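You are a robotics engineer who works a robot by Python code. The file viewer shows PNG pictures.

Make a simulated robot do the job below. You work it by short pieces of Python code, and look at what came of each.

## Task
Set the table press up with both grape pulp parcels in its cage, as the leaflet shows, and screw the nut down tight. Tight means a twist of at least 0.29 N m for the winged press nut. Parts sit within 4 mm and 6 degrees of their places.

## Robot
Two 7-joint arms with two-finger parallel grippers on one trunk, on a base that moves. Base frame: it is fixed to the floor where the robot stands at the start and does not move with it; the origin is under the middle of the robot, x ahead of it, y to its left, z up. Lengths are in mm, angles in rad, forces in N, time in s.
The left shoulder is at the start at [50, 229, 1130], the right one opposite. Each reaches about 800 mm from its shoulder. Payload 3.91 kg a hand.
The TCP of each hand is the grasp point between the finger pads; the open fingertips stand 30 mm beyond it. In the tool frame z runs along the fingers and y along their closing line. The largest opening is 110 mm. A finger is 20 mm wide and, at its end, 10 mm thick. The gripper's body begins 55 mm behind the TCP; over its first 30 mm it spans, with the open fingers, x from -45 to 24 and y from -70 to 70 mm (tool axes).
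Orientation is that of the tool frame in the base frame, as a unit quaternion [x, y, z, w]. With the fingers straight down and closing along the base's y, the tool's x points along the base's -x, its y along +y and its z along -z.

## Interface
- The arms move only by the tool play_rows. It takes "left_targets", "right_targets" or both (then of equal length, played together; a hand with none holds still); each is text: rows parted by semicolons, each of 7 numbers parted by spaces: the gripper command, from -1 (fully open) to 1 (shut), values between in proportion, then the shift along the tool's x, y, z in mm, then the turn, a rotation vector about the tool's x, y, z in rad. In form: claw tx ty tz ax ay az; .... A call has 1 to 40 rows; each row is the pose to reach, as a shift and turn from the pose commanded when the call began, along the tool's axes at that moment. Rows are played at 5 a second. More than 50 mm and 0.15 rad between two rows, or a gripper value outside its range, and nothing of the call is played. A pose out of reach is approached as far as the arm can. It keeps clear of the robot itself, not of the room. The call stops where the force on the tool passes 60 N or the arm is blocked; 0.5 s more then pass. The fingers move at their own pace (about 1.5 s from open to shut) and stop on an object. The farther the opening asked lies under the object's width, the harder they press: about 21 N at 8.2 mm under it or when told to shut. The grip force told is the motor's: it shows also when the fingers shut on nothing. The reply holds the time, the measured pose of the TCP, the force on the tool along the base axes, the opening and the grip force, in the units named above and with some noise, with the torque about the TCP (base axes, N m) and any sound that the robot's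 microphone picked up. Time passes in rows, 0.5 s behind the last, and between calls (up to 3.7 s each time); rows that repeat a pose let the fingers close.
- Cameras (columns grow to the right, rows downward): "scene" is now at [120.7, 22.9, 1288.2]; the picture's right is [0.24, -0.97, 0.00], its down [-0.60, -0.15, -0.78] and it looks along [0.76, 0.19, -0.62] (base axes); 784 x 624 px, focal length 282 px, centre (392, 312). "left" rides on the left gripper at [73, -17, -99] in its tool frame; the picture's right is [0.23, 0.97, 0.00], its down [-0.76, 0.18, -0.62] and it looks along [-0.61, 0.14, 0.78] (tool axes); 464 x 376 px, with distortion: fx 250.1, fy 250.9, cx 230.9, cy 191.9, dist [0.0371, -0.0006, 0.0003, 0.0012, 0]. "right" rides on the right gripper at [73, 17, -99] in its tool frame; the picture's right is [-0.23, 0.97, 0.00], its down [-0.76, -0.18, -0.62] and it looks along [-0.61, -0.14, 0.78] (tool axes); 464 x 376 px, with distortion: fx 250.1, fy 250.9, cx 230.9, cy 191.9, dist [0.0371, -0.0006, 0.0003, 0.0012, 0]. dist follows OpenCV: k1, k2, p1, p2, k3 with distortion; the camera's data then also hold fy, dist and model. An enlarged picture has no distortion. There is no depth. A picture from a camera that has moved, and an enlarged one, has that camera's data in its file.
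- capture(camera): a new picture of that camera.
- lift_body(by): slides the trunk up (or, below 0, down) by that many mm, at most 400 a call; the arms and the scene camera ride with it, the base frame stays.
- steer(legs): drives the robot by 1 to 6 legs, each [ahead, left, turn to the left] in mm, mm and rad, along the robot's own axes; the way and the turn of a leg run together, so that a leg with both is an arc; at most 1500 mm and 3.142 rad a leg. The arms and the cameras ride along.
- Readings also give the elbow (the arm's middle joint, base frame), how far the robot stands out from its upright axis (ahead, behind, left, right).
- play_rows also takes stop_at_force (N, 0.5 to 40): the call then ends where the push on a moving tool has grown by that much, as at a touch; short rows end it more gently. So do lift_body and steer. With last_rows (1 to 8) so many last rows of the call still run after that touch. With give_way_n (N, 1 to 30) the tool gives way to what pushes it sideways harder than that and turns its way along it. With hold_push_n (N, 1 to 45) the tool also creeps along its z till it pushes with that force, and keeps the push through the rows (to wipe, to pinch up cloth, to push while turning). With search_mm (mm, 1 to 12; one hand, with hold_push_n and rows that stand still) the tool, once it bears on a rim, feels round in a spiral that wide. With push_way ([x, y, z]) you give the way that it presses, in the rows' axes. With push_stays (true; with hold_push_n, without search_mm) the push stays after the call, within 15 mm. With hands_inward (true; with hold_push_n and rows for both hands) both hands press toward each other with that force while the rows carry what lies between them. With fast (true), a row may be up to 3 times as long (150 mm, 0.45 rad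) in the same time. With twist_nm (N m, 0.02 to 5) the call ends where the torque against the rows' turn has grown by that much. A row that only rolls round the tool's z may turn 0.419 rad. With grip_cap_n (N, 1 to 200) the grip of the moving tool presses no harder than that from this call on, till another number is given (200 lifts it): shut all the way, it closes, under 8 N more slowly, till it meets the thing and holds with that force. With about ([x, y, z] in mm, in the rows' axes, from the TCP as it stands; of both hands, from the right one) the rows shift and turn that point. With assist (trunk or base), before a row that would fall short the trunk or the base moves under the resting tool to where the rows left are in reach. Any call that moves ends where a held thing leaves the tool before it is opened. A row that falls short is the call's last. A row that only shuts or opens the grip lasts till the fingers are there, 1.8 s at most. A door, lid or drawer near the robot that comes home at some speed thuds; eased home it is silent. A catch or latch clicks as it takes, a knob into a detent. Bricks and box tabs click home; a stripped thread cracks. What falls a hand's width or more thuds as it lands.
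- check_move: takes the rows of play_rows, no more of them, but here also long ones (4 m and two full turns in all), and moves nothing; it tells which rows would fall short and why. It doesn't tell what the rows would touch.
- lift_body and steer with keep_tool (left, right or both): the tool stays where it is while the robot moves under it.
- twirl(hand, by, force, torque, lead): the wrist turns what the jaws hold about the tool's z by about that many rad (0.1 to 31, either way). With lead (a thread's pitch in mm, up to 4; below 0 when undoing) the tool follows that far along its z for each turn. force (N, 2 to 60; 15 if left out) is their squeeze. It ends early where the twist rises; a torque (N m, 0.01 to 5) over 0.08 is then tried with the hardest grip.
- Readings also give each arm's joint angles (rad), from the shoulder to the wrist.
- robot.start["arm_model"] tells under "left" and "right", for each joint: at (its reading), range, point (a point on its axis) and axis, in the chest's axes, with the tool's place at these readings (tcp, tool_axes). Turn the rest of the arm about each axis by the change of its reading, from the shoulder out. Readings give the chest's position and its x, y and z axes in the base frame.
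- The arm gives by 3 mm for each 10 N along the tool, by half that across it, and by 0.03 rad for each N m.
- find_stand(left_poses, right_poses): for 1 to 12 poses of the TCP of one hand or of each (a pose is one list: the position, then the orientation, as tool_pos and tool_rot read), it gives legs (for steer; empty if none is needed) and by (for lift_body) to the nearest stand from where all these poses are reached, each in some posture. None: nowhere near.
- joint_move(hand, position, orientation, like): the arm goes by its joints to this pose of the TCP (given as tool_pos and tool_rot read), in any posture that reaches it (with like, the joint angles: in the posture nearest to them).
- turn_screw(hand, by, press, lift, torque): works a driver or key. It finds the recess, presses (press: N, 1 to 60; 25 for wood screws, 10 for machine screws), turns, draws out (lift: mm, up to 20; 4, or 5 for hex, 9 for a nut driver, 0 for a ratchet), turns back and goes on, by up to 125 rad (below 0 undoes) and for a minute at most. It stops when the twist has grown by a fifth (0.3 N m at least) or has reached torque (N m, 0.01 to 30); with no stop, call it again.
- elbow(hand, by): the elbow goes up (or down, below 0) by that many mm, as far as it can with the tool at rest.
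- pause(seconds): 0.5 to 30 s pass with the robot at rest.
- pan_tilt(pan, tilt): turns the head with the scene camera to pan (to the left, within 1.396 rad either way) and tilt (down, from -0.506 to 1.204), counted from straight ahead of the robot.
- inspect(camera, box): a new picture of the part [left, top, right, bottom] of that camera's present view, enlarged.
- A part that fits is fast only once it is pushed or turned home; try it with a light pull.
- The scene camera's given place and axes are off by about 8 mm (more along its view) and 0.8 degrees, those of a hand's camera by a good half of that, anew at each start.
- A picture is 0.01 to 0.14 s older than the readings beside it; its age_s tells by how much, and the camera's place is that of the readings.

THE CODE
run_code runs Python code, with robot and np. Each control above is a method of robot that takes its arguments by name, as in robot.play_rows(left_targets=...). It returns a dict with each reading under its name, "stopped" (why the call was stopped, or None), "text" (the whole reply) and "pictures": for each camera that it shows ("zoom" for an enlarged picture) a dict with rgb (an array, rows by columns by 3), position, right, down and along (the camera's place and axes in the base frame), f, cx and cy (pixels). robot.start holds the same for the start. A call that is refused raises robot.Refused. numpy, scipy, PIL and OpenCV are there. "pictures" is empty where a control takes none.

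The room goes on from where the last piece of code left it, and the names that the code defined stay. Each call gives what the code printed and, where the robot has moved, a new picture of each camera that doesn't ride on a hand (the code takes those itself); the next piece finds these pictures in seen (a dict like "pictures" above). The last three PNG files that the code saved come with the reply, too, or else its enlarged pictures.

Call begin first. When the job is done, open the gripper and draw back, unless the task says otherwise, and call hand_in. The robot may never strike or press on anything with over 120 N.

Request:
begin()

```text
The code runs in /workdir/runs/start0.
t: 0.0
left_tool_pos: [330.6, 252.2, 1173.3]
left_tool_rot: [-0.001, 1.0, 0.0, 0.0]
left_ft_force: [1.3, 0.3, -0.8]
left_torque: [-0.02, 0.01, -0.02]
left_grip_width: 110.0
left_finger_force: 0.0
left_joint angles: [-0.248, 2.265, 0.777, 1.986, -0.782, 1.637, -2.334]
left_elbow: [113.8, 457.3, 1330.1]
right_tool_pos: [284.9, -45.6, 1190.9]
right_tool_rot: [0.0, 1.0, 0.001, 0.0]
right_ft_force: [-0.1, -0.1, 0.2]
right_torque: [0.0, 0.02, 0.02]
right_grip_width: 110.2
right_finger_force: 0.1
right_joint angles: [2.021, 0.367, -1.162, 1.894, 2.19, -1.923, 1.731]
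right_elbow: [314.3, -325.1, 1264.8]
trunk travel left (down, up): [-350.0, 153.0]
robot x, y, heading: [-1.1, -0.7, 0.004]
stands out: [380.0, 295.0, 532.0, 386.0]
chest position: [0.5, 0.1, 1130.5]
chest axes: [[1.0, 0.0, 0.0], [0.0, 1.0, 0.0], [0.0, 0.0, 1.0]]
head pan, tilt: [0.246, 0.672]
at 0 s; pictures: scene
```

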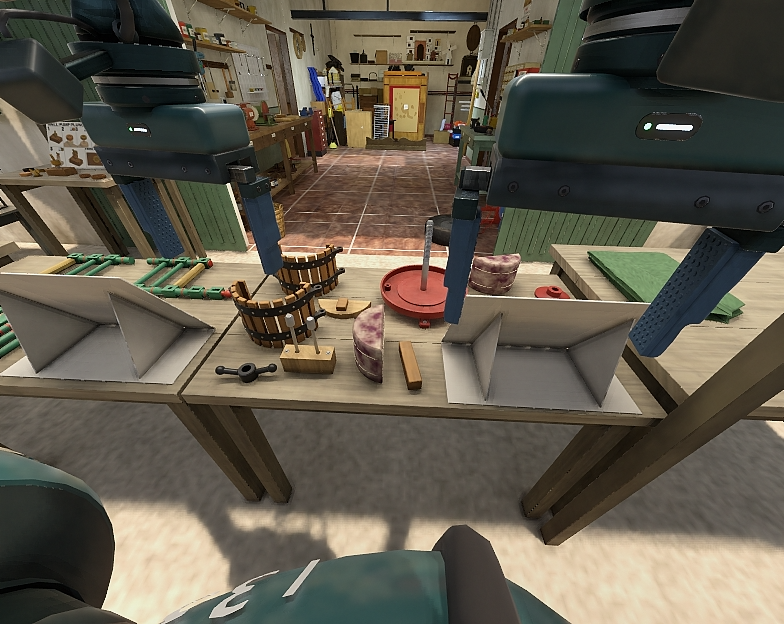

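```python
import json, os
from PIL import Image
print(robot.start.keys())
print(robot.start['arm_model'])
print([m for m in dir(robot) if not m.startswith('_')])
def save(p,name):
    Image.fromarray(p['rgb']).save(name)
r=robot.inspect(camera='scene',box=[200,200,440,400]); save(r['pictures']['zoom'],'a.png'); print(r['text'])
r=robot.inspect(camera='scene',box=[360,200,660,430]); save(r['pictures']['zoom'],'b.png')
r=robot.capture(camera='left'); print(r['pictures'].keys()); save(r['pictures']['left'],'c.png')
print({k:v for k,v in r['pictures']['left'].items() if k!='rgb'})
```

```text
dict_keys(['stopped', 'text', 't', 'left_tool_pos', 'left_tool_rot', 'left_ft_force', 'left_torque', 'left_grip_width', 'left_finger_force', 'left_joint angles', 'left_elbow', 'right_tool_pos', 'right_tool_rot', 'right_ft_force', 'right_torque', 'right_grip_width', 'right_finger_force', 'right_joint angles', 'right_elbow', 'trunk travel left (down, up)', 'robot x, y, heading', 'stands out', 'chest position', 'chest axes', 'head pan, tilt', 'pictures', 'arm_model'])
{'left': {'at': [-0.24714, 2.26579, 0.77702, 1.98653, -0.78121, 1.63764, -2.33333], 'range': [[-1.15192, 2.96706], [-0.40143, 2.56563], [-2.56563, 2.56563], [0.03491, 2.51327], [-2.86234, 2.86234], [-2.00713, 2.00713], [-3.00197, 3.00197]], 'point': [[50.0, 164.6, 0.0], [50.0, 229.0, 0.0], [64.6, 300.4, 57.7], [115.0, 458.1, 199.4], [190.8, 399.3, 220.1], [331.5, 252.2, 233.8], [331.5, 252.2, 178.8]], 'axis': [[0.0, -1.0, 0.0], [0.9696, 0.0, -0.2447], [-0.1567, -0.768, -0.621], [0.5459, 0.4566, -0.7025], [-0.6897, 0.721, -0.0673], [0.7226, 0.6913, 0.0], [-0.0003, 0.0003, 1.0]], 'slides': [False, False, False, False, False, False, False], 'tcp': [331.5, 252.2, 43.8], 'tool_axes': [[-1.0, -0.0006, -0.0003], [-0.0006, 1.0, -0.0003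], [0.0003, -0.0003, -1.0]]}, 'right': {'at': [2.02109, 0.36582, -1.16239, 1.89368, 2.18952, -1.9237, 1.73206], 'range': [[-1.15192, 2.96706], [-0.40143, 2.56563], [-2.56563, 2.56563], [0.03491, 2.51327], [-2.86234, 2.86234], [-2.00713, 2.00713], [-3.00197, 3.00197]], 'point': [[50.0, -164.6, 0.0], [50.0, -229.0, 0.0], [128.2, -262.3, 37.8], [313.1, -322.7, 136.0], [315.4, -235.2, 180.1], [284.6, -46.2, 250.6], [284.6, -46.2, 195.6]], 'axis': [[0.0, -1.0, 0.0], [0.4353, 0.0, -0.9003], [0.8407, -0.3576, 0.4065], [-0.5274, -0.3709, 0.7644], [-0.1506, 0.9262, 0.3456], [0.987, 0.1604, 0.0], [0.0, 0.0, -1.0]], 'slides': [False, False, False, False, False, False, False], 'tcp': [284.6, -46.2, 60.6], 'tool_axes': [[-1.0, 0.0, 0.0], [0.0, 1.0, 0.0], [0.0, 0.0, -1.0]]}}
['Refused', 'start']
3.12 times; it has an f, cx and cy of its own
dict_keys(['left'])
{'position': array([ 257.8,  235.2, 1272.6]), 'right': array([-2.287e-01,  9.735e-01, -3.000e-04]), 'down': array([0.7614, 0.1791, 0.6231]), 'along': array([ 0.6066,  0.1424, -0.7821]), 'f': 250.1, 'cx': 230.9, 'cy': 191.9, 'fy': 250.9, 'dist': array([ 0.0371, -0.0006,  0.0003,  0.0012,  0.    ]), 'model': 'radial', 'age_s': 0.128}
at 0 s; pictures: a.png, b.png, c.png
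```

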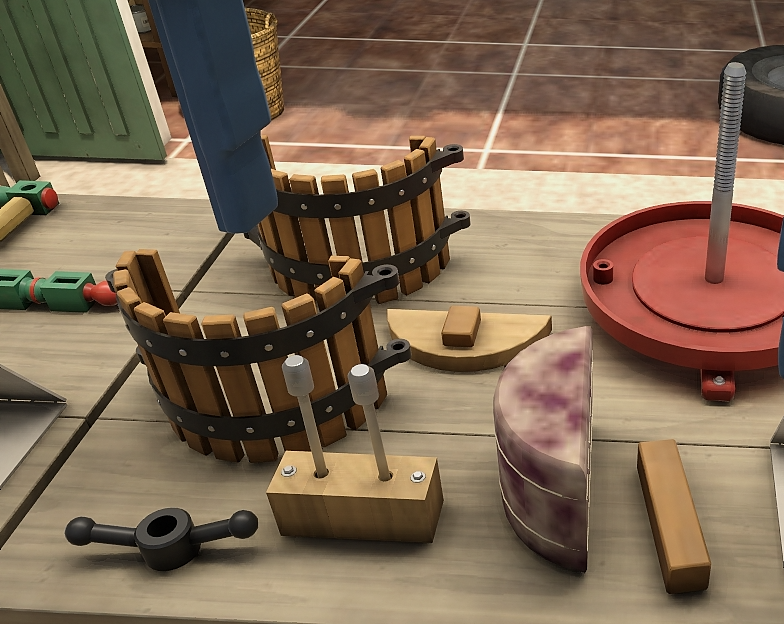

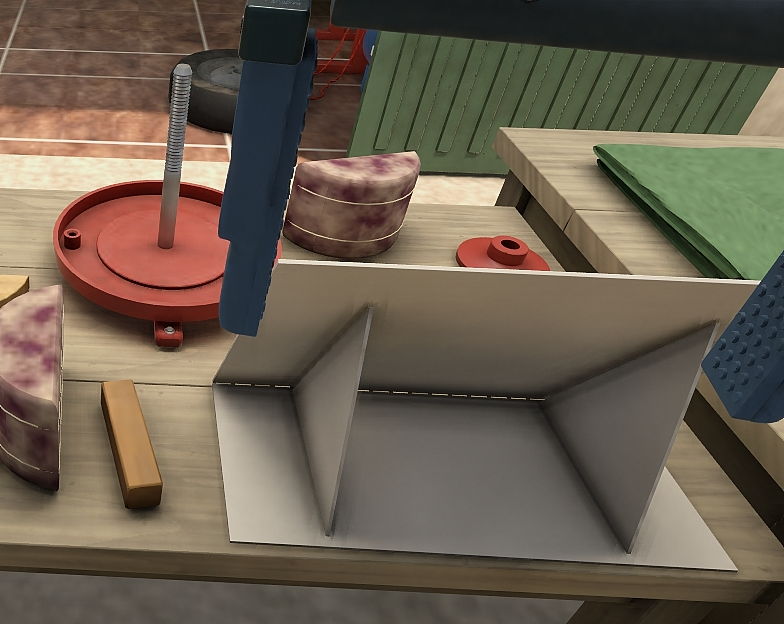

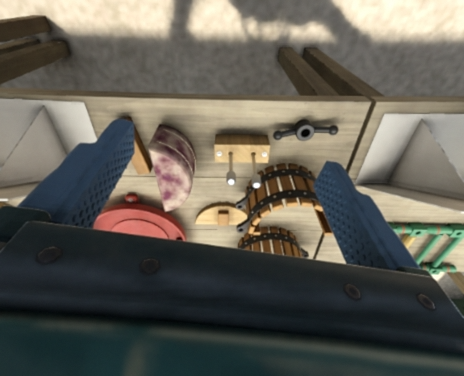

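```python
import numpy as np, cv2, pickle
from scipy.spatial.transform import Rotation as Rot
from PIL import Image, ImageDraw
np.set_printoptions(precision=3,suppress=True,linewidth=160)
PICS={}
def keep(name,p):
    PICS[name]=p
    Image.fromarray(p['rgb']).save(name+'.png')
    return p
def cap(cam,name):
    r=robot.capture(camera=cam); return keep(name,r['pictures'][cam])
def zoom(cam,box,name):
    r=robot.inspect(camera=cam,box=[int(b) for b in box]); return keep(name,r['pictures']['zoom'])
def ray(p,u,v):
    if isinstance(p,str): p=PICS[p]
    fx=p['f']; fy=p.get('fy',fx)
    if p.get('dist') is not None:
        K=np.array([[fx,0,p['cx']],[0,fy,p['cy']],[0,0,1.]])
        x,y=cv2.undistortPoints(np.array([[[u,v]]],float),K,np.array(p['dist'],float))[0,0]
    else:
        x=(u-p['cx'])/fx; y=(v-p['cy'])/fy
    d=np.array(p['right'])*x+np.array(p['down'])*y+np.array(p['along'])
    return np.array(p['position'],float),d/np.linalg.norm(d)
def onz(p,u,v,z):
    o,d=ray(p,u,v); return o+d*(z-o[2])/d[2]
def proj(p,X):
    if isinstance(p,str): p=PICS[p]
    X=np.atleast_2d(np.array(X,float))-np.array(p['position'])
    c=np.stack([X@np.array(p['right']),X@np.array(p['down']),X@np.array(p['along'])],1)
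    x=c[:,0]/c[:,2]; y=c[:,1]/c[:,2]
    if p.get('dist') is not None:
        k1,k2,p1,p2,k3=p['dist']; r2=x*x+y*y; s=1+k1*r2+k2*r2**2+k3*r2**3
        x,y=x*s+2*p1*x*y+p2*(r2+2*x*x), y*s+p1*(r2+2*y*y)+2*p2*x*y
    return np.stack([p['f']*x+p['cx'],p.get('fy',p['f'])*y+p['cy']],1)
def tri(*obs):
    A=np.zeros((3,3));b=np.zeros(3);rs=[]
    for p,u,v in obs:
        o,d=ray(p,u,v);M=np.eye(3)-np.outer(d,d);A+=M;b+=M@o;rs.append((o,M))
    X=np.linalg.solve(A,b)
    return X,[round(float(np.linalg.norm(M@(X-o))),1) for o,M in rs]
keep('s0',robot.start['pictures']['scene'])
r=robot.pan_tilt(pan=1.2,tilt=0.5); print(r['text']); cap('scene','sl')
r=robot.pan_tilt(pan=-1.2,tilt=0.5); cap('scene','sr')
r=robot.pan_tilt(pan=0.0,tilt=0.67)
```

```text
t: 1.6
left_tool_pos: [330.6, 252.2, 1173.3]
left_tool_rot: [-0.001, 1.0, 0.0, 0.0]
left_ft_force: [0.7, 0.2, -0.2]
left_torque: [-0.02, 0.03, -0.01]
left_grip_width: 110.0
left_finger_force: 0.0
left_joint angles: [-0.248, 2.265, 0.777, 1.986, -0.782, 1.637, -2.334]
left_elbow: [113.8, 457.3, 1330.1]
right_tool_pos: [284.9, -45.6, 1190.9]
right_tool_rot: [0.0, 1.0, 0.001, 0.0]
right_ft_force: [-0.7, 0.7, 0.0]
right_torque: [0.02, -0.01, 0.02]
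right_grip_width: 110.2
right_finger_force: 0.2
right_joint angles: [2.021, 0.367, -1.162, 1.894, 2.19, -1.923, 1.731]
right_elbow: [314.3, -325.1, 1264.8]
trunk travel left (down, up): [-350.0, 153.0]
robot x, y, heading: [-1.1, -0.7, 0.004]
stands out: [380.0, 295.0, 532.0, 386.0]
chest position: [0.5, 0.1, 1130.5]
chest axes: [[1.0, 0.0, 0.0], [0.0, 1.0, 0.0], [0.0, 0.0, 1.0]]
head pan, tilt: [1.201, 0.501]
at 6 s; pictures: scene, s0.png, sl.png, sr.png
```

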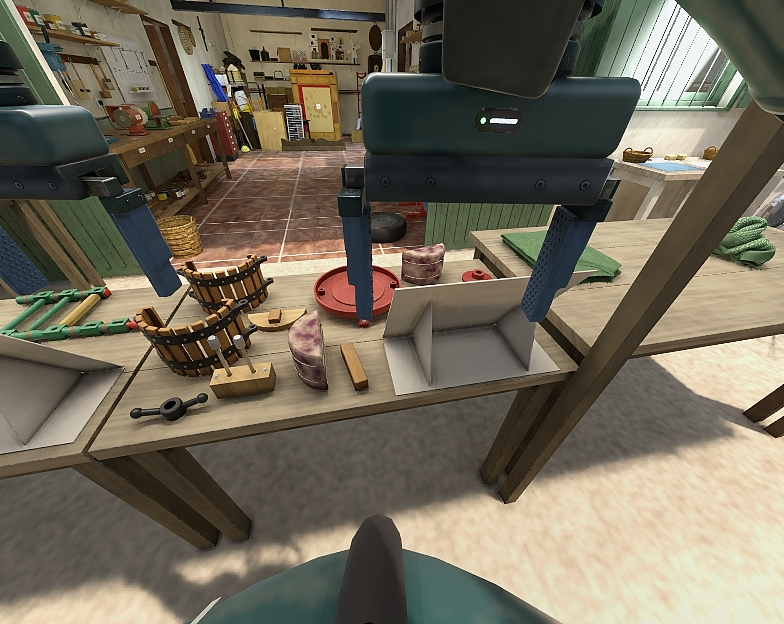

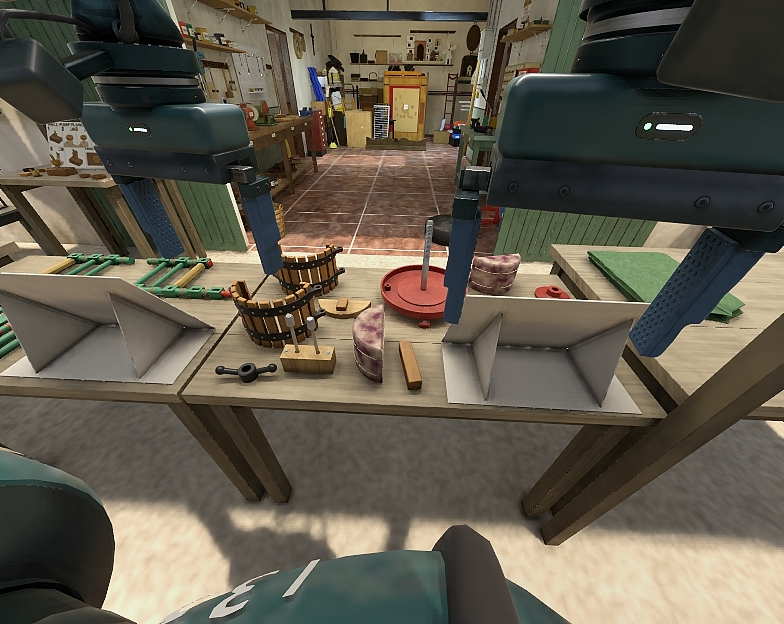

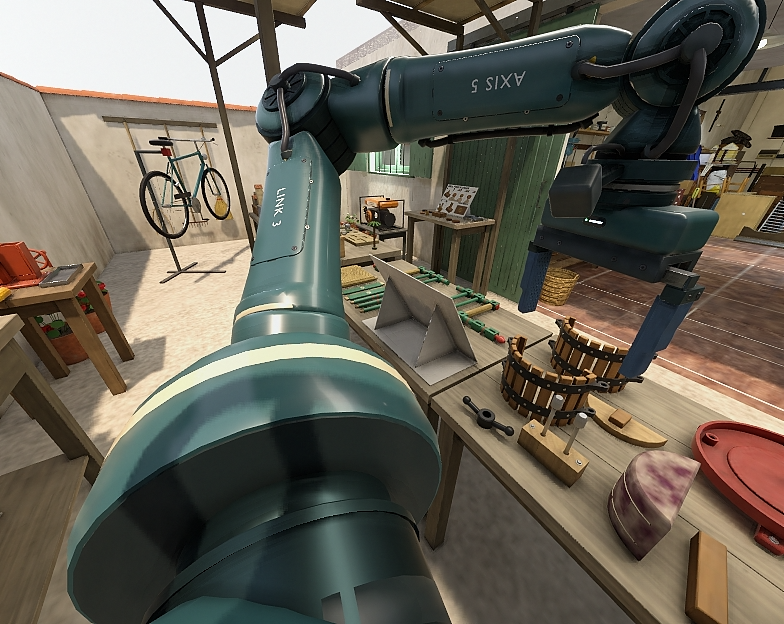

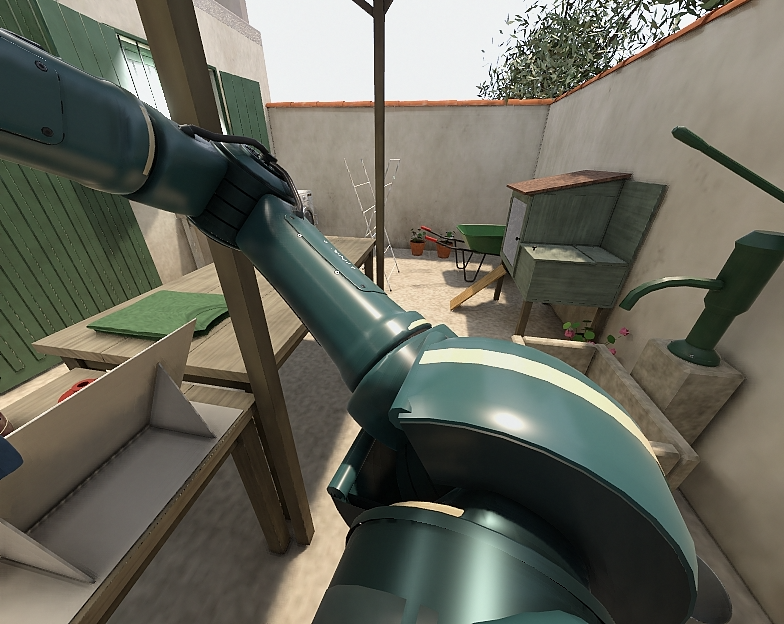

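```python
keep('s1',seen['scene'])
cap('left','l0'); cap('right','r0')
for n in ['s0','s1','sl','sr','l0','r0']: print(n,{k:v for k,v in PICS[n].items() if k!='rgb'})
print('nut',tri(('s0',248,370),('sl',486,415),('l0',305,131)))
print('pin1',tri(('s0',290,316),('sl',559,398),('l0',256,184)))
print('pin2',tri(('s0',310,319),('sl',582,416),('l0',231,181)))
print('corner',tri(('s0',181,394),('sl',431,400),('l0',375,99)))
```

```text
s0 {'position': array([ 120.7,   22.9, 1288.2]), 'right': array([ 0.243, -0.97 ,  0.   ]), 'down': array([-0.604, -0.151, -0.782]), 'along': array([ 0.759,  0.19 , -0.623]), 'f': 281.8, 'cx': 392.0, 'cy': 312.0, 'age_s': 0.125}
s1 {'position': array([ 123.6,    0. , 1288.4]), 'right': array([-0., -1.,  0.]), 'down': array([-0.622,  0.   , -0.783]), 'along': array([ 0.783, -0.   , -0.622]), 'f': 281.8, 'cx': 392.0, 'cy': 312.0, 'age_s': 0.101}
sl {'position': array([  65.5,   93.4, 1305. ]), 'right': array([ 0.932, -0.362,  0.   ]), 'down': array([-0.174, -0.447, -0.877]), 'along': array([ 0.317,  0.818, -0.48 ]), 'f': 281.8, 'cx': 392.0, 'cy': 312.0, 'age_s': 0.099}
sr {'position': array([  65.7,  -93.3, 1305. ]), 'right': array([-0.932, -0.363,  0.   ]), 'down': array([-0.174,  0.447, -0.877]), 'along': array([ 0.319, -0.817, -0.48 ]), 'f': 281.8, 'cx': 392.0, 'cy': 312.0, 'age_s': 0.1}
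l0 {'position': array([ 257.8,  235.2, 1272.6]), 'right': array([-0.229,  0.974, -0.   ]), 'down': array([0.761, 0.179, 0.623]), 'along': array([ 0.607,  0.142, -0.782]), 'f': 250.1, 'cx': 230.9, 'cy': 191.9, 'fy': 250.9, 'dist': array([ 0.037, -0.001,  0.   ,  0.001,  0.   ]), 'model': 'radial', 'age_s': 0.103}
r0 {'position': array([ 210.5,  -28.9, 1288.9]), 'right': array([0.229, 0.973, 0.001]), 'down': array([ 0.761, -0.18 ,  0.624]), 'along': array([ 0.608, -0.142, -0.782]), 'f': 250.1, 'cx': 230.9, 'cy': 191.9, 'fy': 250.9, 'dist': array([ 0.037, -0.001,  0.   ,  0.001,  0.   ]), 'model': 'radial', 'age_s': 0.109}
nut (array([442.745, 441.131, 782.82 ]), [5.9, 7.7, 3.7])
pin1 (array([512.634, 344.47 , 905.148]), [5.7, 7.1, 2.5])
pin2 (array([515.5  , 298.582, 904.692]), [5.0, 7.3, 3.3])
corner (array([358.243, 552.275, 763.304]), [9.8, 10.2, 0.7])
at 6 s; pictures: s1.png, l0.png, r0.png
```

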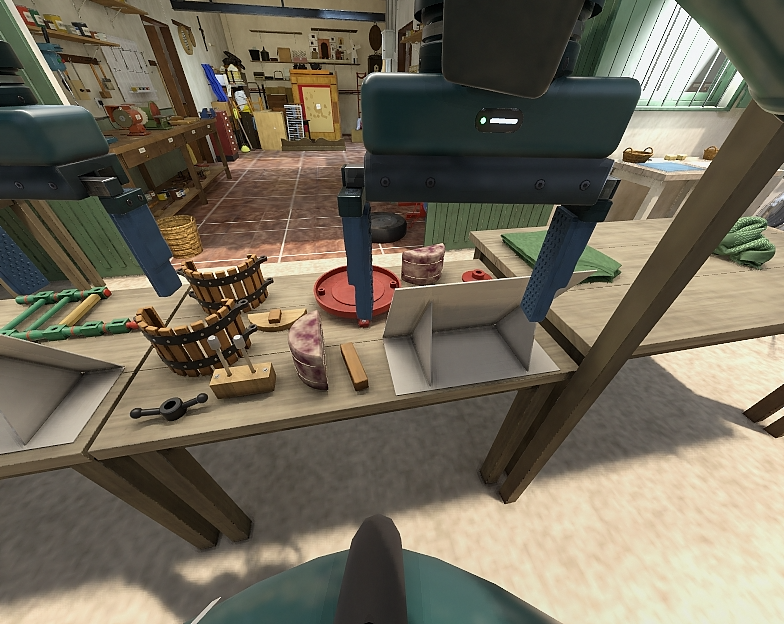

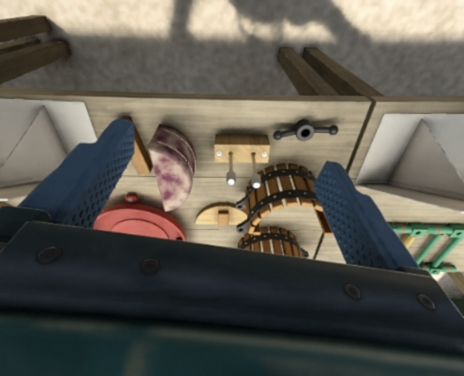

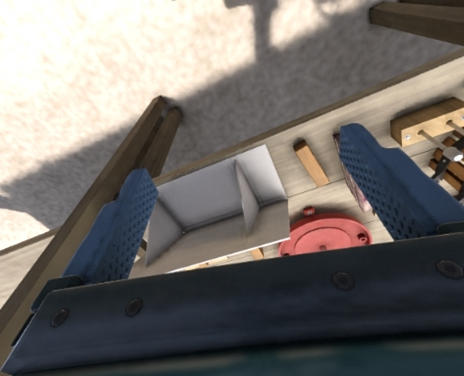

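```python
for n,(u,v) in dict(fl=(181,394),fr=(667,416),bl=(255,265),br=(552,273),st_fl=(448,403),st_fr=(641,414),st_bl=(442,343),pan=(424,293),block=(411,370),parcel=(370,360),parcel2=(492,285),washer=(552,294),cage1=(280,320),cage2=(310,280),board=(340,307)).items():
    print(n,onz('s0',u,v,760))
print('post foot',onz('s0',548,545,0))
print('leaflet top L',tri(('s0',466,295),('s1',393,289),('r0',290,240)))
print('leaflet top R',tri(('s0',651,304),('s1',597,271),('r0',136,279),('sr',196,320)))
print('spindle top',tri(('s0',430,220),('s1',352,213)))
```

```text
fl [369.806 564.596 760.   ]
fr [ 568.393 -447.857  760.   ]
bl [915.935 759.486 760.   ]
br [1126.61  -325.845  760.   ]
st_fl [489.833  -8.251 760.   ]
st_fr [ 560.578 -397.941  760.   ]
st_bl [668.533  23.817 760.   ]
pan [886.809 106.3   760.   ]
block [559.16   85.861 760.   ]
parcel [565.558 190.505 760.   ]
parcel2 [ 990.85  -111.792  760.   ]
washer [ 982.778 -300.763  760.   ]
cage1 [648.85  490.569 760.   ]
cage2 [869.003 506.891 760.   ]
board [749.14  345.216 760.   ]
post foot [ 519.979 -456.093    0.   ]
leaflet top L (array([585.83 ,  -4.486, 978.785]), [3.3, 2.4, 1.5])
leaflet top R (array([ 560.331, -327.227, 1033.916]), [40.7, 29.9, 37.2, 48.1])
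spindle top (array([ 558.231,   66.246, 1131.846]), [7.4, 7.4])
at 6 s; pictures: none, as the robot has not moved
```

```python
import time
TH=0.193
RT=Rot.from_euler('z',TH).as_matrix()
def T2B(p): return RT@np.array(p,float)
def B2T(p): return RT.T@np.array(p,float)
ST={}
GR={'left':-1.,'right':-1.}
def upd(r):
    for k,v in r.items():
        if k not in('pictures',): ST[k]=v
    return r
upd(robot.pause(seconds=0.5))
def pose(h):
    return np.array(ST[h+'_tool_pos'],float),Rot.from_quat(ST[h+'_tool_rot']).as_matrix()
def tpose(h):
    p,R=pose(h); return B2T(p),RT.T@R
def gw(w): return float(np.clip(1-2*w/110.,-1,1))
def Rdown(yaw=0,tilt=0,roll=0):
    # table frame. yaw 0: tool x toward robot (camera on robot side), closing along y. tilt>0: fingers lean toward -tool x (forward at yaw 0)
    R0=np.array([[-1,0,0],[0,1,0],[0,0,-1.]])
    return Rot.from_euler('z',yaw).as_matrix()@Rot.from_euler('x',roll).as_matrix()@Rot.from_euler('y',-tilt).as_matrix()@R0
def mkrows(h,wps,g=None,step=40,astep=0.12,hold=0):
    p0,R0=tpose(h); pa,Ra=p0,R0; rows=[]
    g=GR[h] if g is None else g
    for pb,Rb in wps:
        pb=pa if pb is None else np.array(pb,float); Rb=Ra if Rb is None else Rb
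        rv=Rot.from_matrix(Ra.T@Rb).as_rotvec()
        n=int(max(1,np.ceil(np.linalg.norm(pb-pa)/step),np.ceil(np.linalg.norm(rv)/astep)))
        for i in range(1,n+1):
            s=i/n; p=pa+(pb-pa)*s; R=Ra@Rot.from_rotvec(rv*s).as_matrix()
            rows.append([g,*(R0.T@(p-p0)),*Rot.from_matrix(R0.T@R).as_rotvec()])
        pa,Ra=pb,Rb
    rows+= [rows[-1]]*hold
    return rows
def txt(rows): return '; '.join(' '.join('%.4f'%x for x in r) for r in rows)
def stat(h):
    p,R=tpose(h)
    print(h,'t',ST['t'],'p',p.round(1),'z',R[:,2].round(3),'yaw %.3f'%np.arctan2(-R[0,1],R[1,1]),'w',ST[h+'_grip_width'],'gf',ST[h+'_finger_force'],'F',B2T(ST[h+'_ft_force']).round(1),'M',B2T(ST[h+'_torque']).round(2),'stop:',ST['stopped'])
KNOWN=('t:','left_','right_','trunk travel','robot x','stands out','chest ','head pan')
def extra(r):
    for l in r['text'].split('\n'):
        if l.strip() and not l.startswith(KNOWN): print('  >>',l)
def play(h,rows,quiet=False,**kw):
    r=upd(robot.play_rows(**{h+'_targets':txt(rows)},**kw)); GR[h]=rows[-1][0]
    if not quiet or r['stopped']: stat(h)
    extra(r); return r
def go(h,p=None,R=None,g=None,step=40,astep=0.12,hold=0,quiet=False,**kw):
    return path(h,[(p,R)],g,step,astep,hold,quiet,**kw)
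def path(h,wps,g=None,step=40,astep=0.12,hold=0,quiet=False,**kw):
    rows=mkrows(h,wps,g,step,astep,hold)
    assert len(rows)<=40,len(rows)
    return play(h,rows,quiet,**kw)
def chk(h,wps,step=4000,astep=1.0):
    r=robot.check_move(**{h+'_targets':txt(mkrows(h,wps,None,step,astep))}); print(r['text']); return r
def grip(h,w=None,g=None,n=1,**kw):
    g=gw(w) if g is None else g
    return play(h,[[g,0,0,0,0,0,0]]*n,**kw)
def base():
    x,y,a=ST['robot x, y, heading']; p=B2T([x,y,0]); print('base T',p[:2].round(1),'hd %.3f'%(a-TH),'chest z',ST['chest position'][2],'out',ST['stands out'],'travel',ST['trunk travel left (down, up)'],'elb',B2T(ST['left_elbow']).round(),B2T(ST['right_elbow']).round()); return p[0],p[1],a-TH
def onT(p,u,v,z): return B2T(onz(p,u,v,z))
def triT(*o):
    X,e=tri(*o); return B2T(X),e
def projT(p,X): return proj(p,(RT@np.atleast_2d(np.array(X,float)).T).T)
stat('left');stat('right');base()
chk('left',[([380,200,1150],Rdown(0,-0.7))])
upd(robot.pan_tilt(pan=0.0,tilt=1.2)); cap('scene','sd')
```

```text
left t 6.5 p [ 372.8  184.1 1173.3] z [ 0.  0. -1.] yaw -0.191 w 110.0 gf 0.0 F [0.4 0.8 0.7] M [-0.03 -0.    0.01] stop: None
right t 6.5 p [ 270.9  -99.4 1190.9] z [ 0.     0.002 -1.   ] yaw -0.193 w 110.2 gf 0.0 F [0.  0.2 0. ] M [0.   0.   0.02] stop: None
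base T [-1.2 -0.5] hd -0.189 chest z 1130.5 out [380.0, 295.0, 532.0, 386.0] travel [-350.0, 153.0] elb [ 199.  427. 1330.] [ 246. -379. 1265.]
every row is in reach
at 8 s; pictures: scene, sd.png
```

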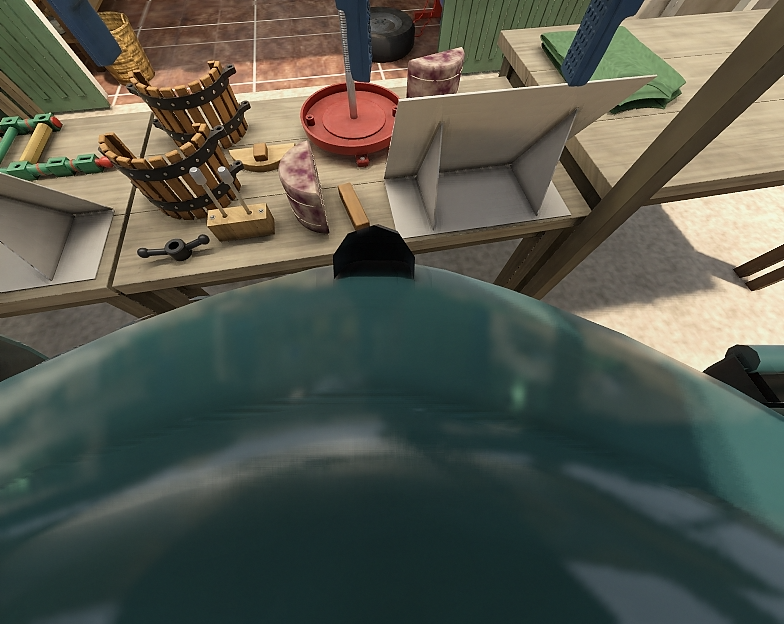

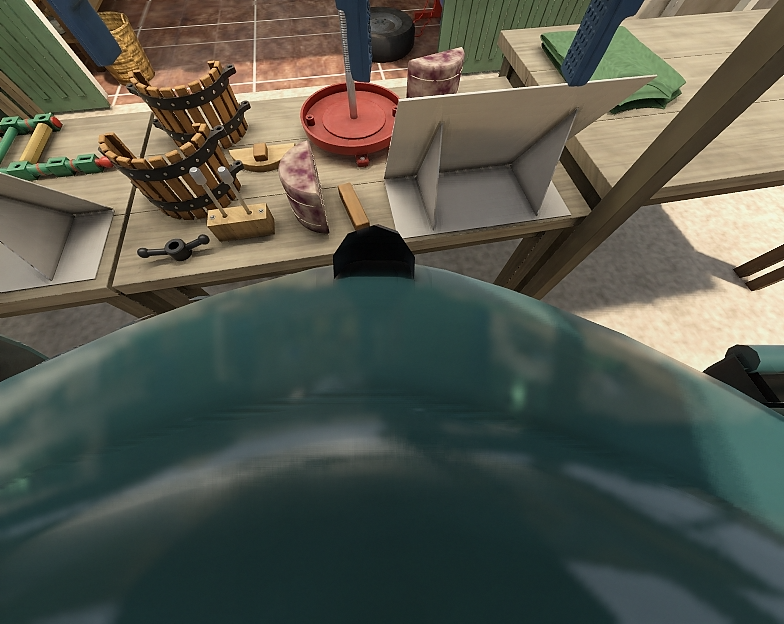

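```python
upd(robot.pan_tilt(pan=0.0,tilt=0.67))
go('left',[400,200,1150],Rdown(0,-0.7)); cap('left','l1')
```

```text
left t 10.9 p [ 401.4  198.3 1150.7] z [-0.645 -0.001 -0.764] yaw -0.000 w 110.0 gf 0.1 F [ 1.3 -0.6  0.1] M [ 0.02  0.04 -0.01] stop: None
  >> left joints allow a turn about the tool's z of: [0.524, -5.411]
at 11 s; pictures: scene, l1.png
```

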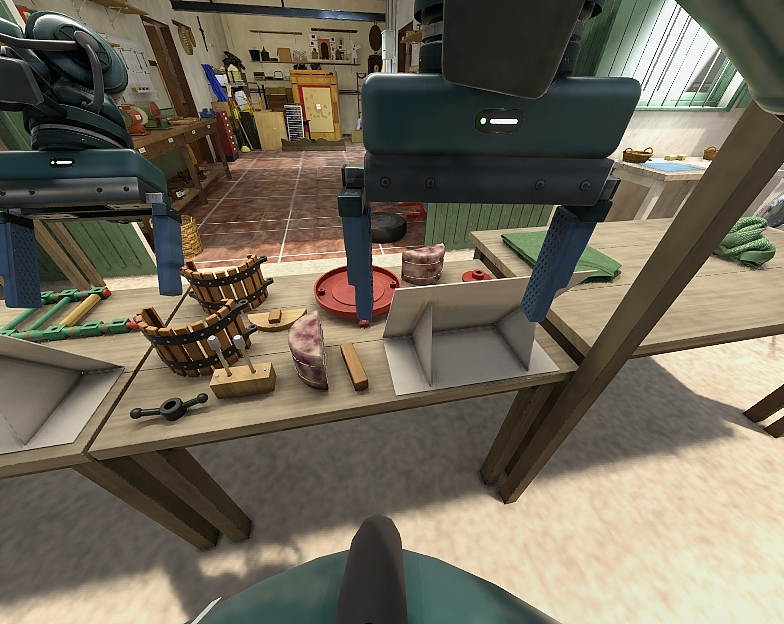

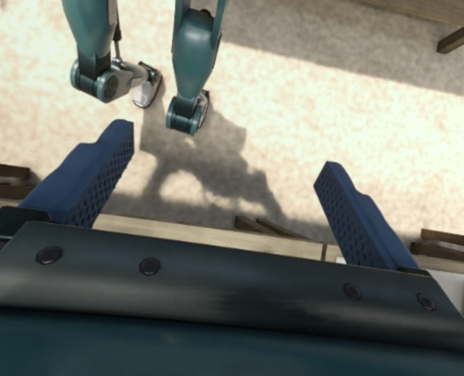

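```python
print(onT('l1',185,125,500),onT('l1',100,95,500),onT('l1',148,100,0))
R=Rot.from_euler('z',0.7).as_matrix()@Rdown(0,-1.2)
chk('left',[([330,330,1100],R)])
```

```text
[200.517 115.443 500.   ] [ 169.115 -134.685  500.   ] [ -15.075 -122.948    0.   ]
every row is in reach
at 11 s; pictures: scene
```

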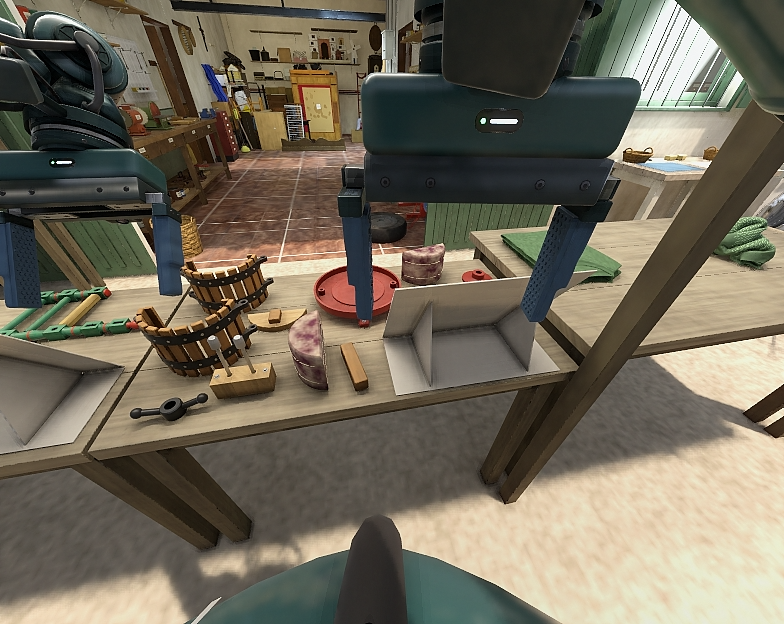

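```python
go('left',[330,330,1100],R); cap('left','l2')
```

```text
left t 12.9 p [ 330.6  330.8 1098.8] z [-0.711 -0.601 -0.365] yaw 0.702 w 110.0 gf 0.0 F [-0.3 -0.   0.7] M [ 0.03 -0.03  0.01] stop: None
  >> left joints allow a turn about the tool's z of: [0.698, -5.76]
at 13 s; pictures: scene, l2.png
```

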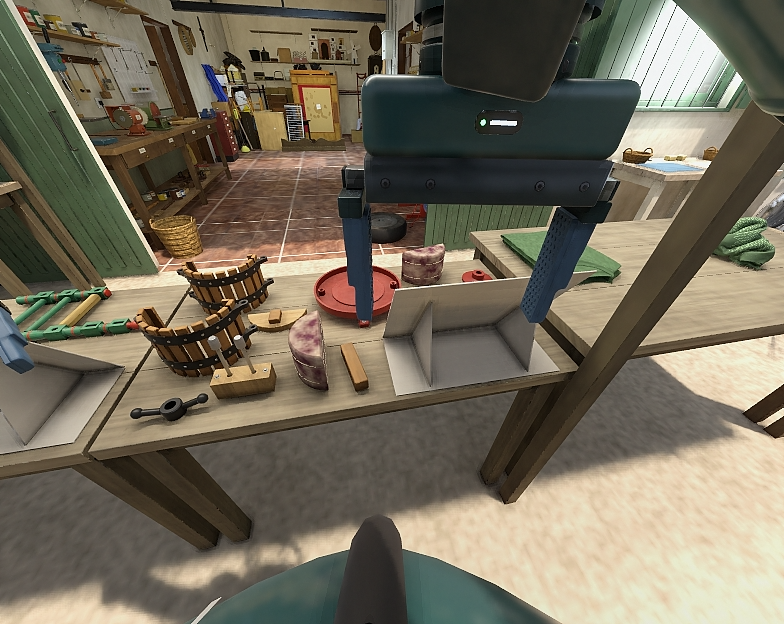

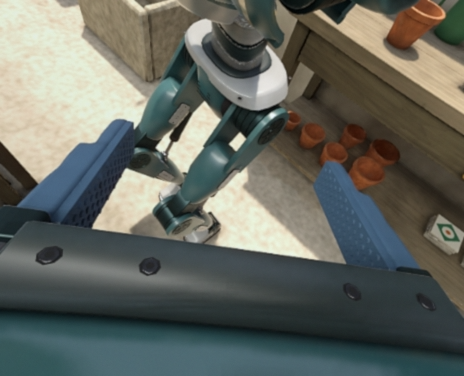

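```python
print('knee',triT(('l1',185,115),('l2',177,214)),'thigh',triT(('l1',197,40),('l2',212,162)))
go('left',[330,230,1170],Rdown(-0.19))
def drive(x,y,a=0,**kw):
    x0,y0,a0=base()
    da=a-a0; d=Rot.from_euler('z',-a0).as_matrix()@np.array([x-x0,y-y0,0])
    legs=[]
    if np.hypot(*d[:2])>1: legs.append([float(d[0]),float(d[1]),0.])
    if abs(da)>0.004: legs.append([0.,0.,float(da)])
    r=upd(robot.steer(legs=legs,**kw)); print('stop:',r['stopped']); extra(r); return base()
drive(150,50,0)
stat('left');stat('right')
```

```text
knee (array([149.738, 102.69 , 418.03 ]), [4.2, 4.2]) thigh (array([ 52.572, 122.616, 667.323]), [10.8, 10.8])
left t 15.8 p [ 326.5  230.3 1171.3] z [ 0.006 -0.001 -1.   ] yaw -0.193 w 110.0 gf 0.1 F [-0.3  0.4 -0.8] M [-0.   -0.01  0.03] stop: None
  >> left joints allow a turn about the tool's z of: [0.698, -5.76]
base T [-1.2 -0.5] hd -0.189 chest z 1129.4 out [378.0, 295.0, 540.0, 386.0] travel [-350.0, 153.0] elb [ 121.  447. 1329.] [ 246. -379. 1265.]
stop: None
base T [149.1  51.7] hd -0.008 chest z 1129.4 out [378.0, 295.0, 540.0, 386.0] travel [-349.0, 154.0] elb [ 192.  517. 1329.] [ 463. -273. 1262.]
left t 18.0 p [ 430.8  337.1 1170.6] z [ 0.004 -0.    -1.   ] yaw -0.007 w 110.0 gf 0.0 F [-0.9 -0.3  0.3] M [0.04 0.   0.02] stop: None
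right t 18.0 p [ 435.8    3.4 1190.4] z [ 0.     0.002 -1.   ] yaw -0.009 w 110.2 gf 0.1 F [-0.1  0.3 -0.9] M [ 0.05 -0.03  0.  ] stop: None
at 18 s; pictures: scene
```

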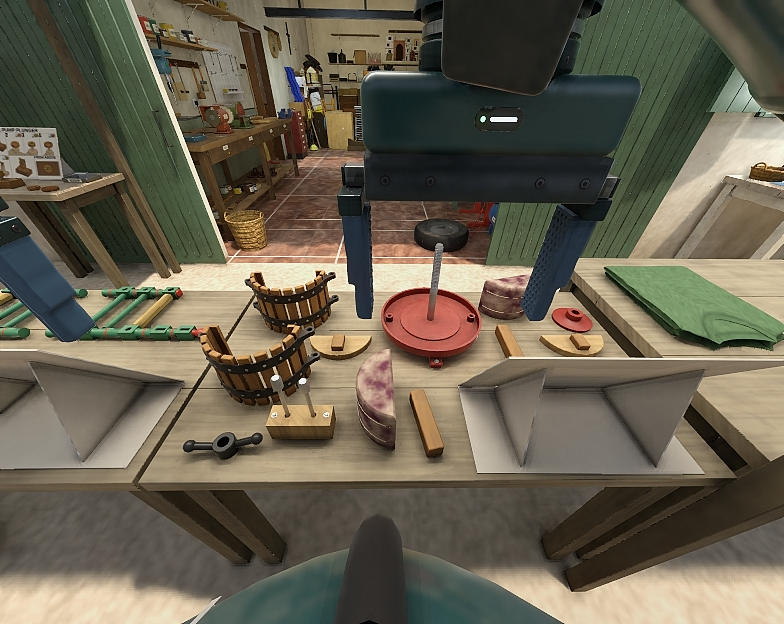

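```python
keep('s2',seen['scene'])
print('spindle top',triT(('s0',430,220),('s2',439,245)),'foot',triT(('s0',424,289),('s2',431,318)))
print('leaflet TL',triT(('s0',466,295),('s2',497,358)))
print(ST['right_joint angles'])
for sg in (1,-1):
  for x in (650,700):
    print(sg,x); chk('right',[([520,-150,1190],Rdown(sg*1.5)),([x,-250,1130],Rdown(sg*3.0,0.1))])
```

```text
spindle top (array([ 876.477,  -62.992, 1007.668]), [1.3, 1.3]) foot (array([895.345, -65.507, 773.083]), [0.6, 0.6])
leaflet TL (array([ 554.199, -109.37 ,  985.214]), [6.6, 6.6])
[2.023, 0.365, -1.162, 1.892, 2.19, -1.925, 1.731]
1 650
every row is in reach
1 700
every row is in reach
-1 650
right hand would fall short: row 4 (row 4: joint 3, 7 at its end (1 is at the shoulder); short by 44.0 mm and 0.401 rad; another posture of the arm reaches the last pose; with assist the robot looks for a place from which the rows are in reach)
-1 700
right hand would fall short: row 4 (row 4: joint 3, 7 at its end (1 is at the shoulder); short by 39.0 mm and 0.279 rad; another posture of the arm reaches the last pose; with assist the robot looks for a place from which the rows are in reach)
at 18 s; pictures: scene, s2.png
```

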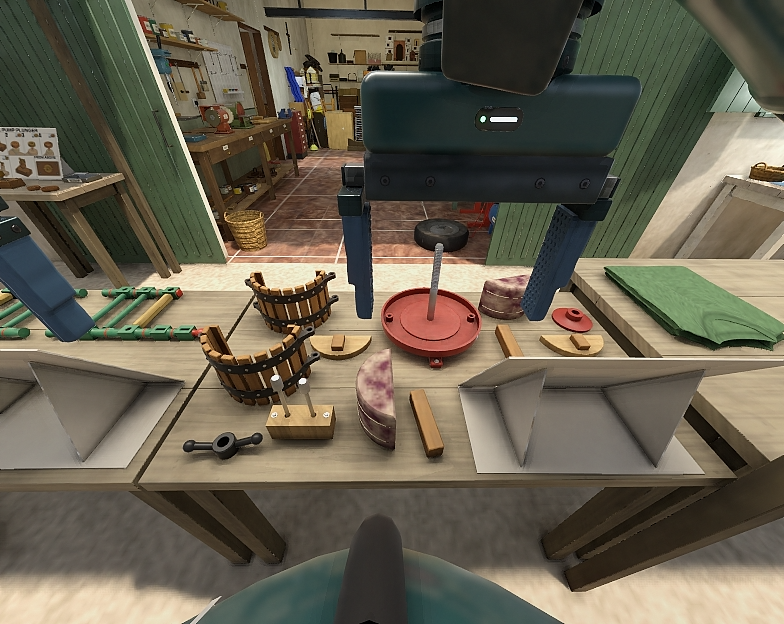

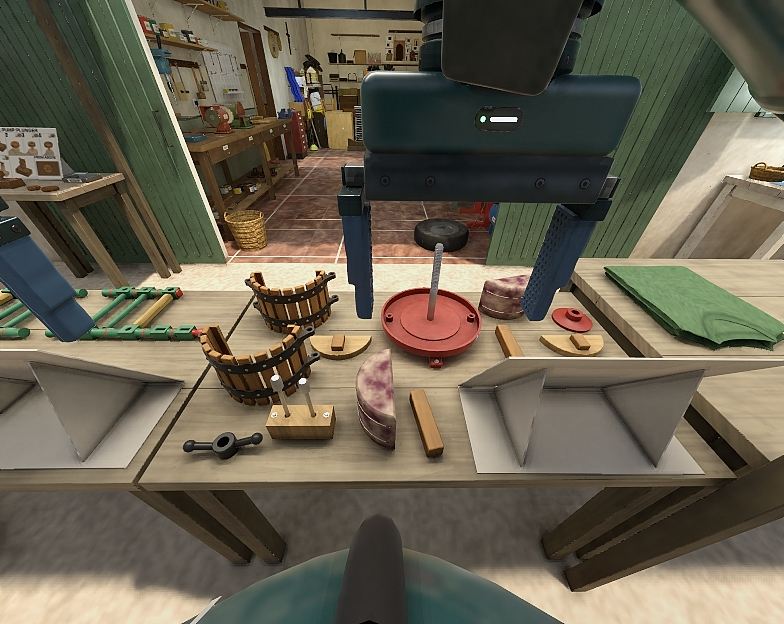

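```python
path('right',[([520,-150,1190],Rdown(1.5)),([720,-270,1120],Rdown(3.0,0.15))]); base(); cap('right','r1')
```

```text
right t 23.8 p [ 719.2 -270.2 1119.6] z [-0.144  0.02  -0.989] yaw 3.003 w 110.2 gf 0.1 F [ 0.3 -0.2  0.6] M [ 0.02 -0.02  0.01] stop: None
  >> right joints allow a turn about the tool's z of: [5.934, -0.175]
base T [149.1  51.7] hd -0.008 chest z 1128.9 out [683.0, 295.0, 540.0, 424.0] travel [-349.0, 154.0] elb [ 193.  516. 1331.] [ 460. -316. 1230.]
at 24 s; pictures: scene, r1.png
```

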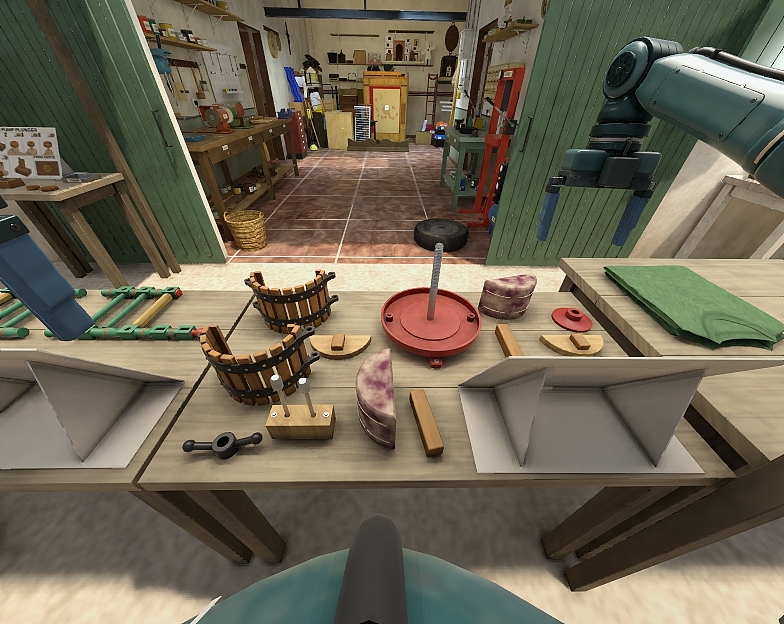

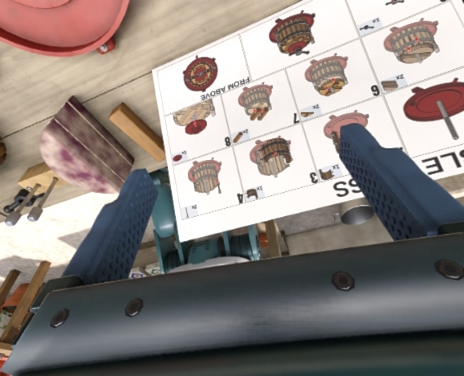

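```python
def rect(p,O,U,V,w,h,s):
    if isinstance(p,str): p=PICS[p]
    jj,ii=np.meshgrid(np.arange(int(w*s)),np.arange(int(h*s)))
    X=np.array(O,float)+jj.reshape(-1,1)/s*np.array(U,float)+ii.reshape(-1,1)/s*np.array(V,float)
    uv=projT(p,X).astype(np.float32).reshape(ii.shape+(2,))
    return cv2.remap(p['rgb'],uv[...,0],uv[...,1],cv2.INTER_CUBIC)
go('right',[720,-310,1100],Rdown(2.9,0.3)); cap('right','r2')
p=zoom('right',[80,0,464,311],'r2z'); print(p['rgb'].shape,p['f'])
V=np.array([0.41,0,-0.912])
Image.fromarray(rect('r2z',np.array([554,-530,985])-V*20,[0,1,0],V,450,300,2.5)).save('leaf.png')
```

```text
right t 24.8 p [ 720.6 -306.9 1104. ] z [-0.271  0.067 -0.96 ] yaw 2.904 w 110.2 gf 0.1 F [-0.4 -0.4 -0.9] M [-0.04  0.03  0.01] stop: None
  >> right hand out of reach, approached as far as the arm can: row 2 (row 2: joint 6, 7 at its end (1 is at the shoulder); short by 5.0 mm and 0.017 rad)
  >> right joints allow a turn about the tool's z of: [5.934, 0.0]
(380, 464, 3) 309.7
at 25 s; pictures: scene, r2.png, r2z.png, leaf.png
```

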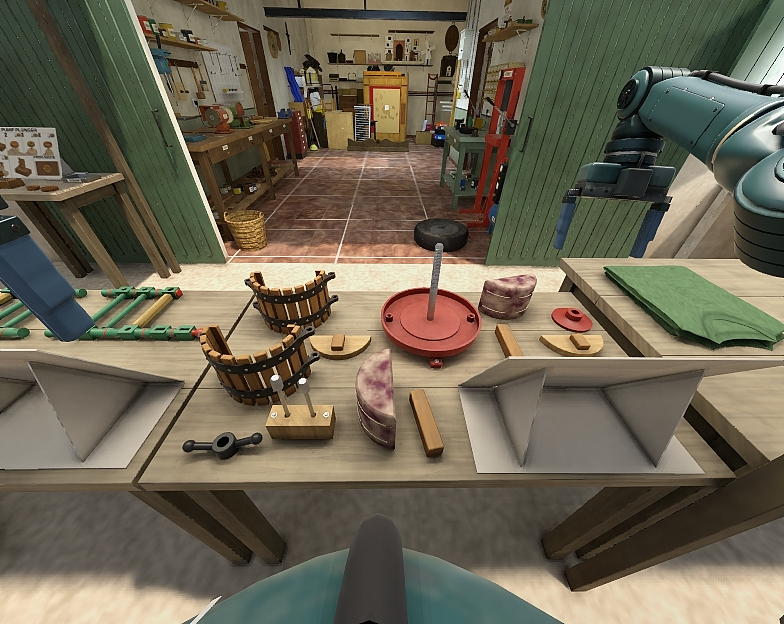

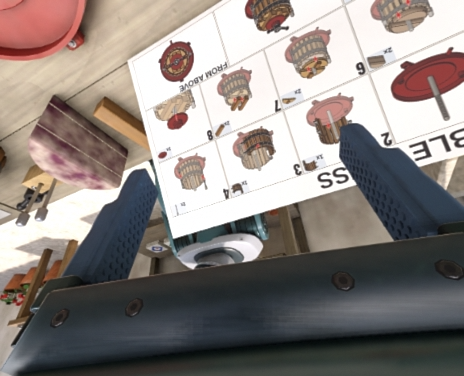

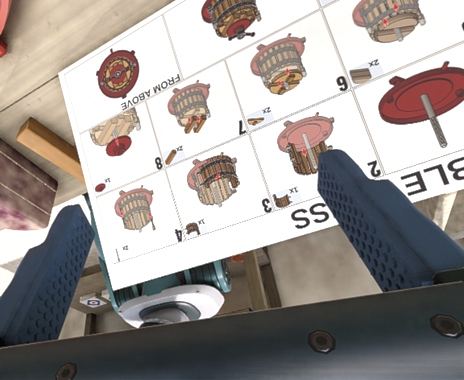

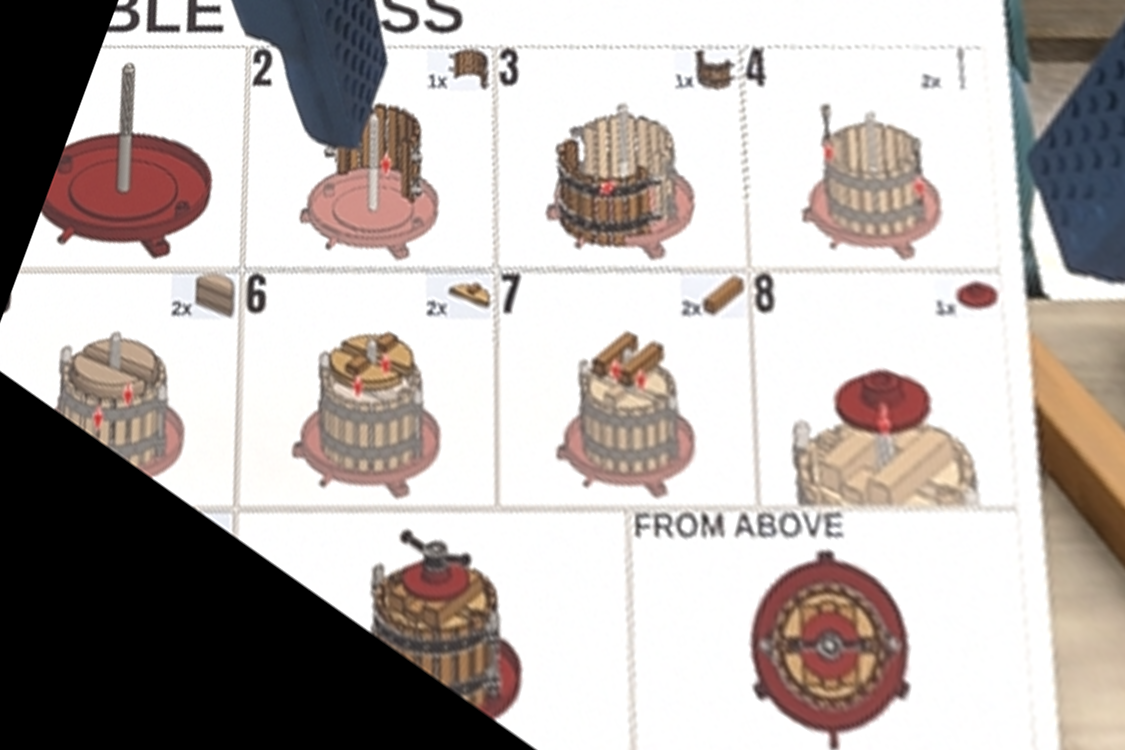

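```python
LO=np.array([554,-530,985])-V*20; LU=np.array([0,1.,0])
def zbox(cam,ref,pts,m=3):
    uv=projT(ref,pts); H,W=PICS[ref]['rgb'].shape[:2]
    l,t=uv.min(0)-m; r,b=uv.max(0)+m
    return [max(0,l),max(0,t),min(W,r),min(H,b)]
def panel(cam,ref,x0,y0,w,h,s=6):
    O=LO+LU*x0+V*y0
    pts=[O,O+LU*w,O+V*h,O+LU*w+V*h]
    p=robot.inspect(camera=cam,box=[int(b) for b in zbox(cam,ref,pts)])['pictures']['zoom']
    return rect(p,O,LU,V,w,h,s)
a=np.hstack([panel('right','r2',x,15,108,95) for x in (195,297)])
b=np.hstack([panel('right','r2',x,105,108,100) for x in (195,297)])
Image.fromarray(np.vstack([a,b])).save('p1.png')
Image.fromarray(np.hstack([panel('right','r2',x,200,110,105) for x in (120,280)])).save('p2.png')
Image.fromarray(np.hstack([panel('right','r2',x,105,108,100) for x in (-10,92)])).save('p3.png')
```

```text
at 25 s; pictures: p1.png, p2.png, p3.png
```

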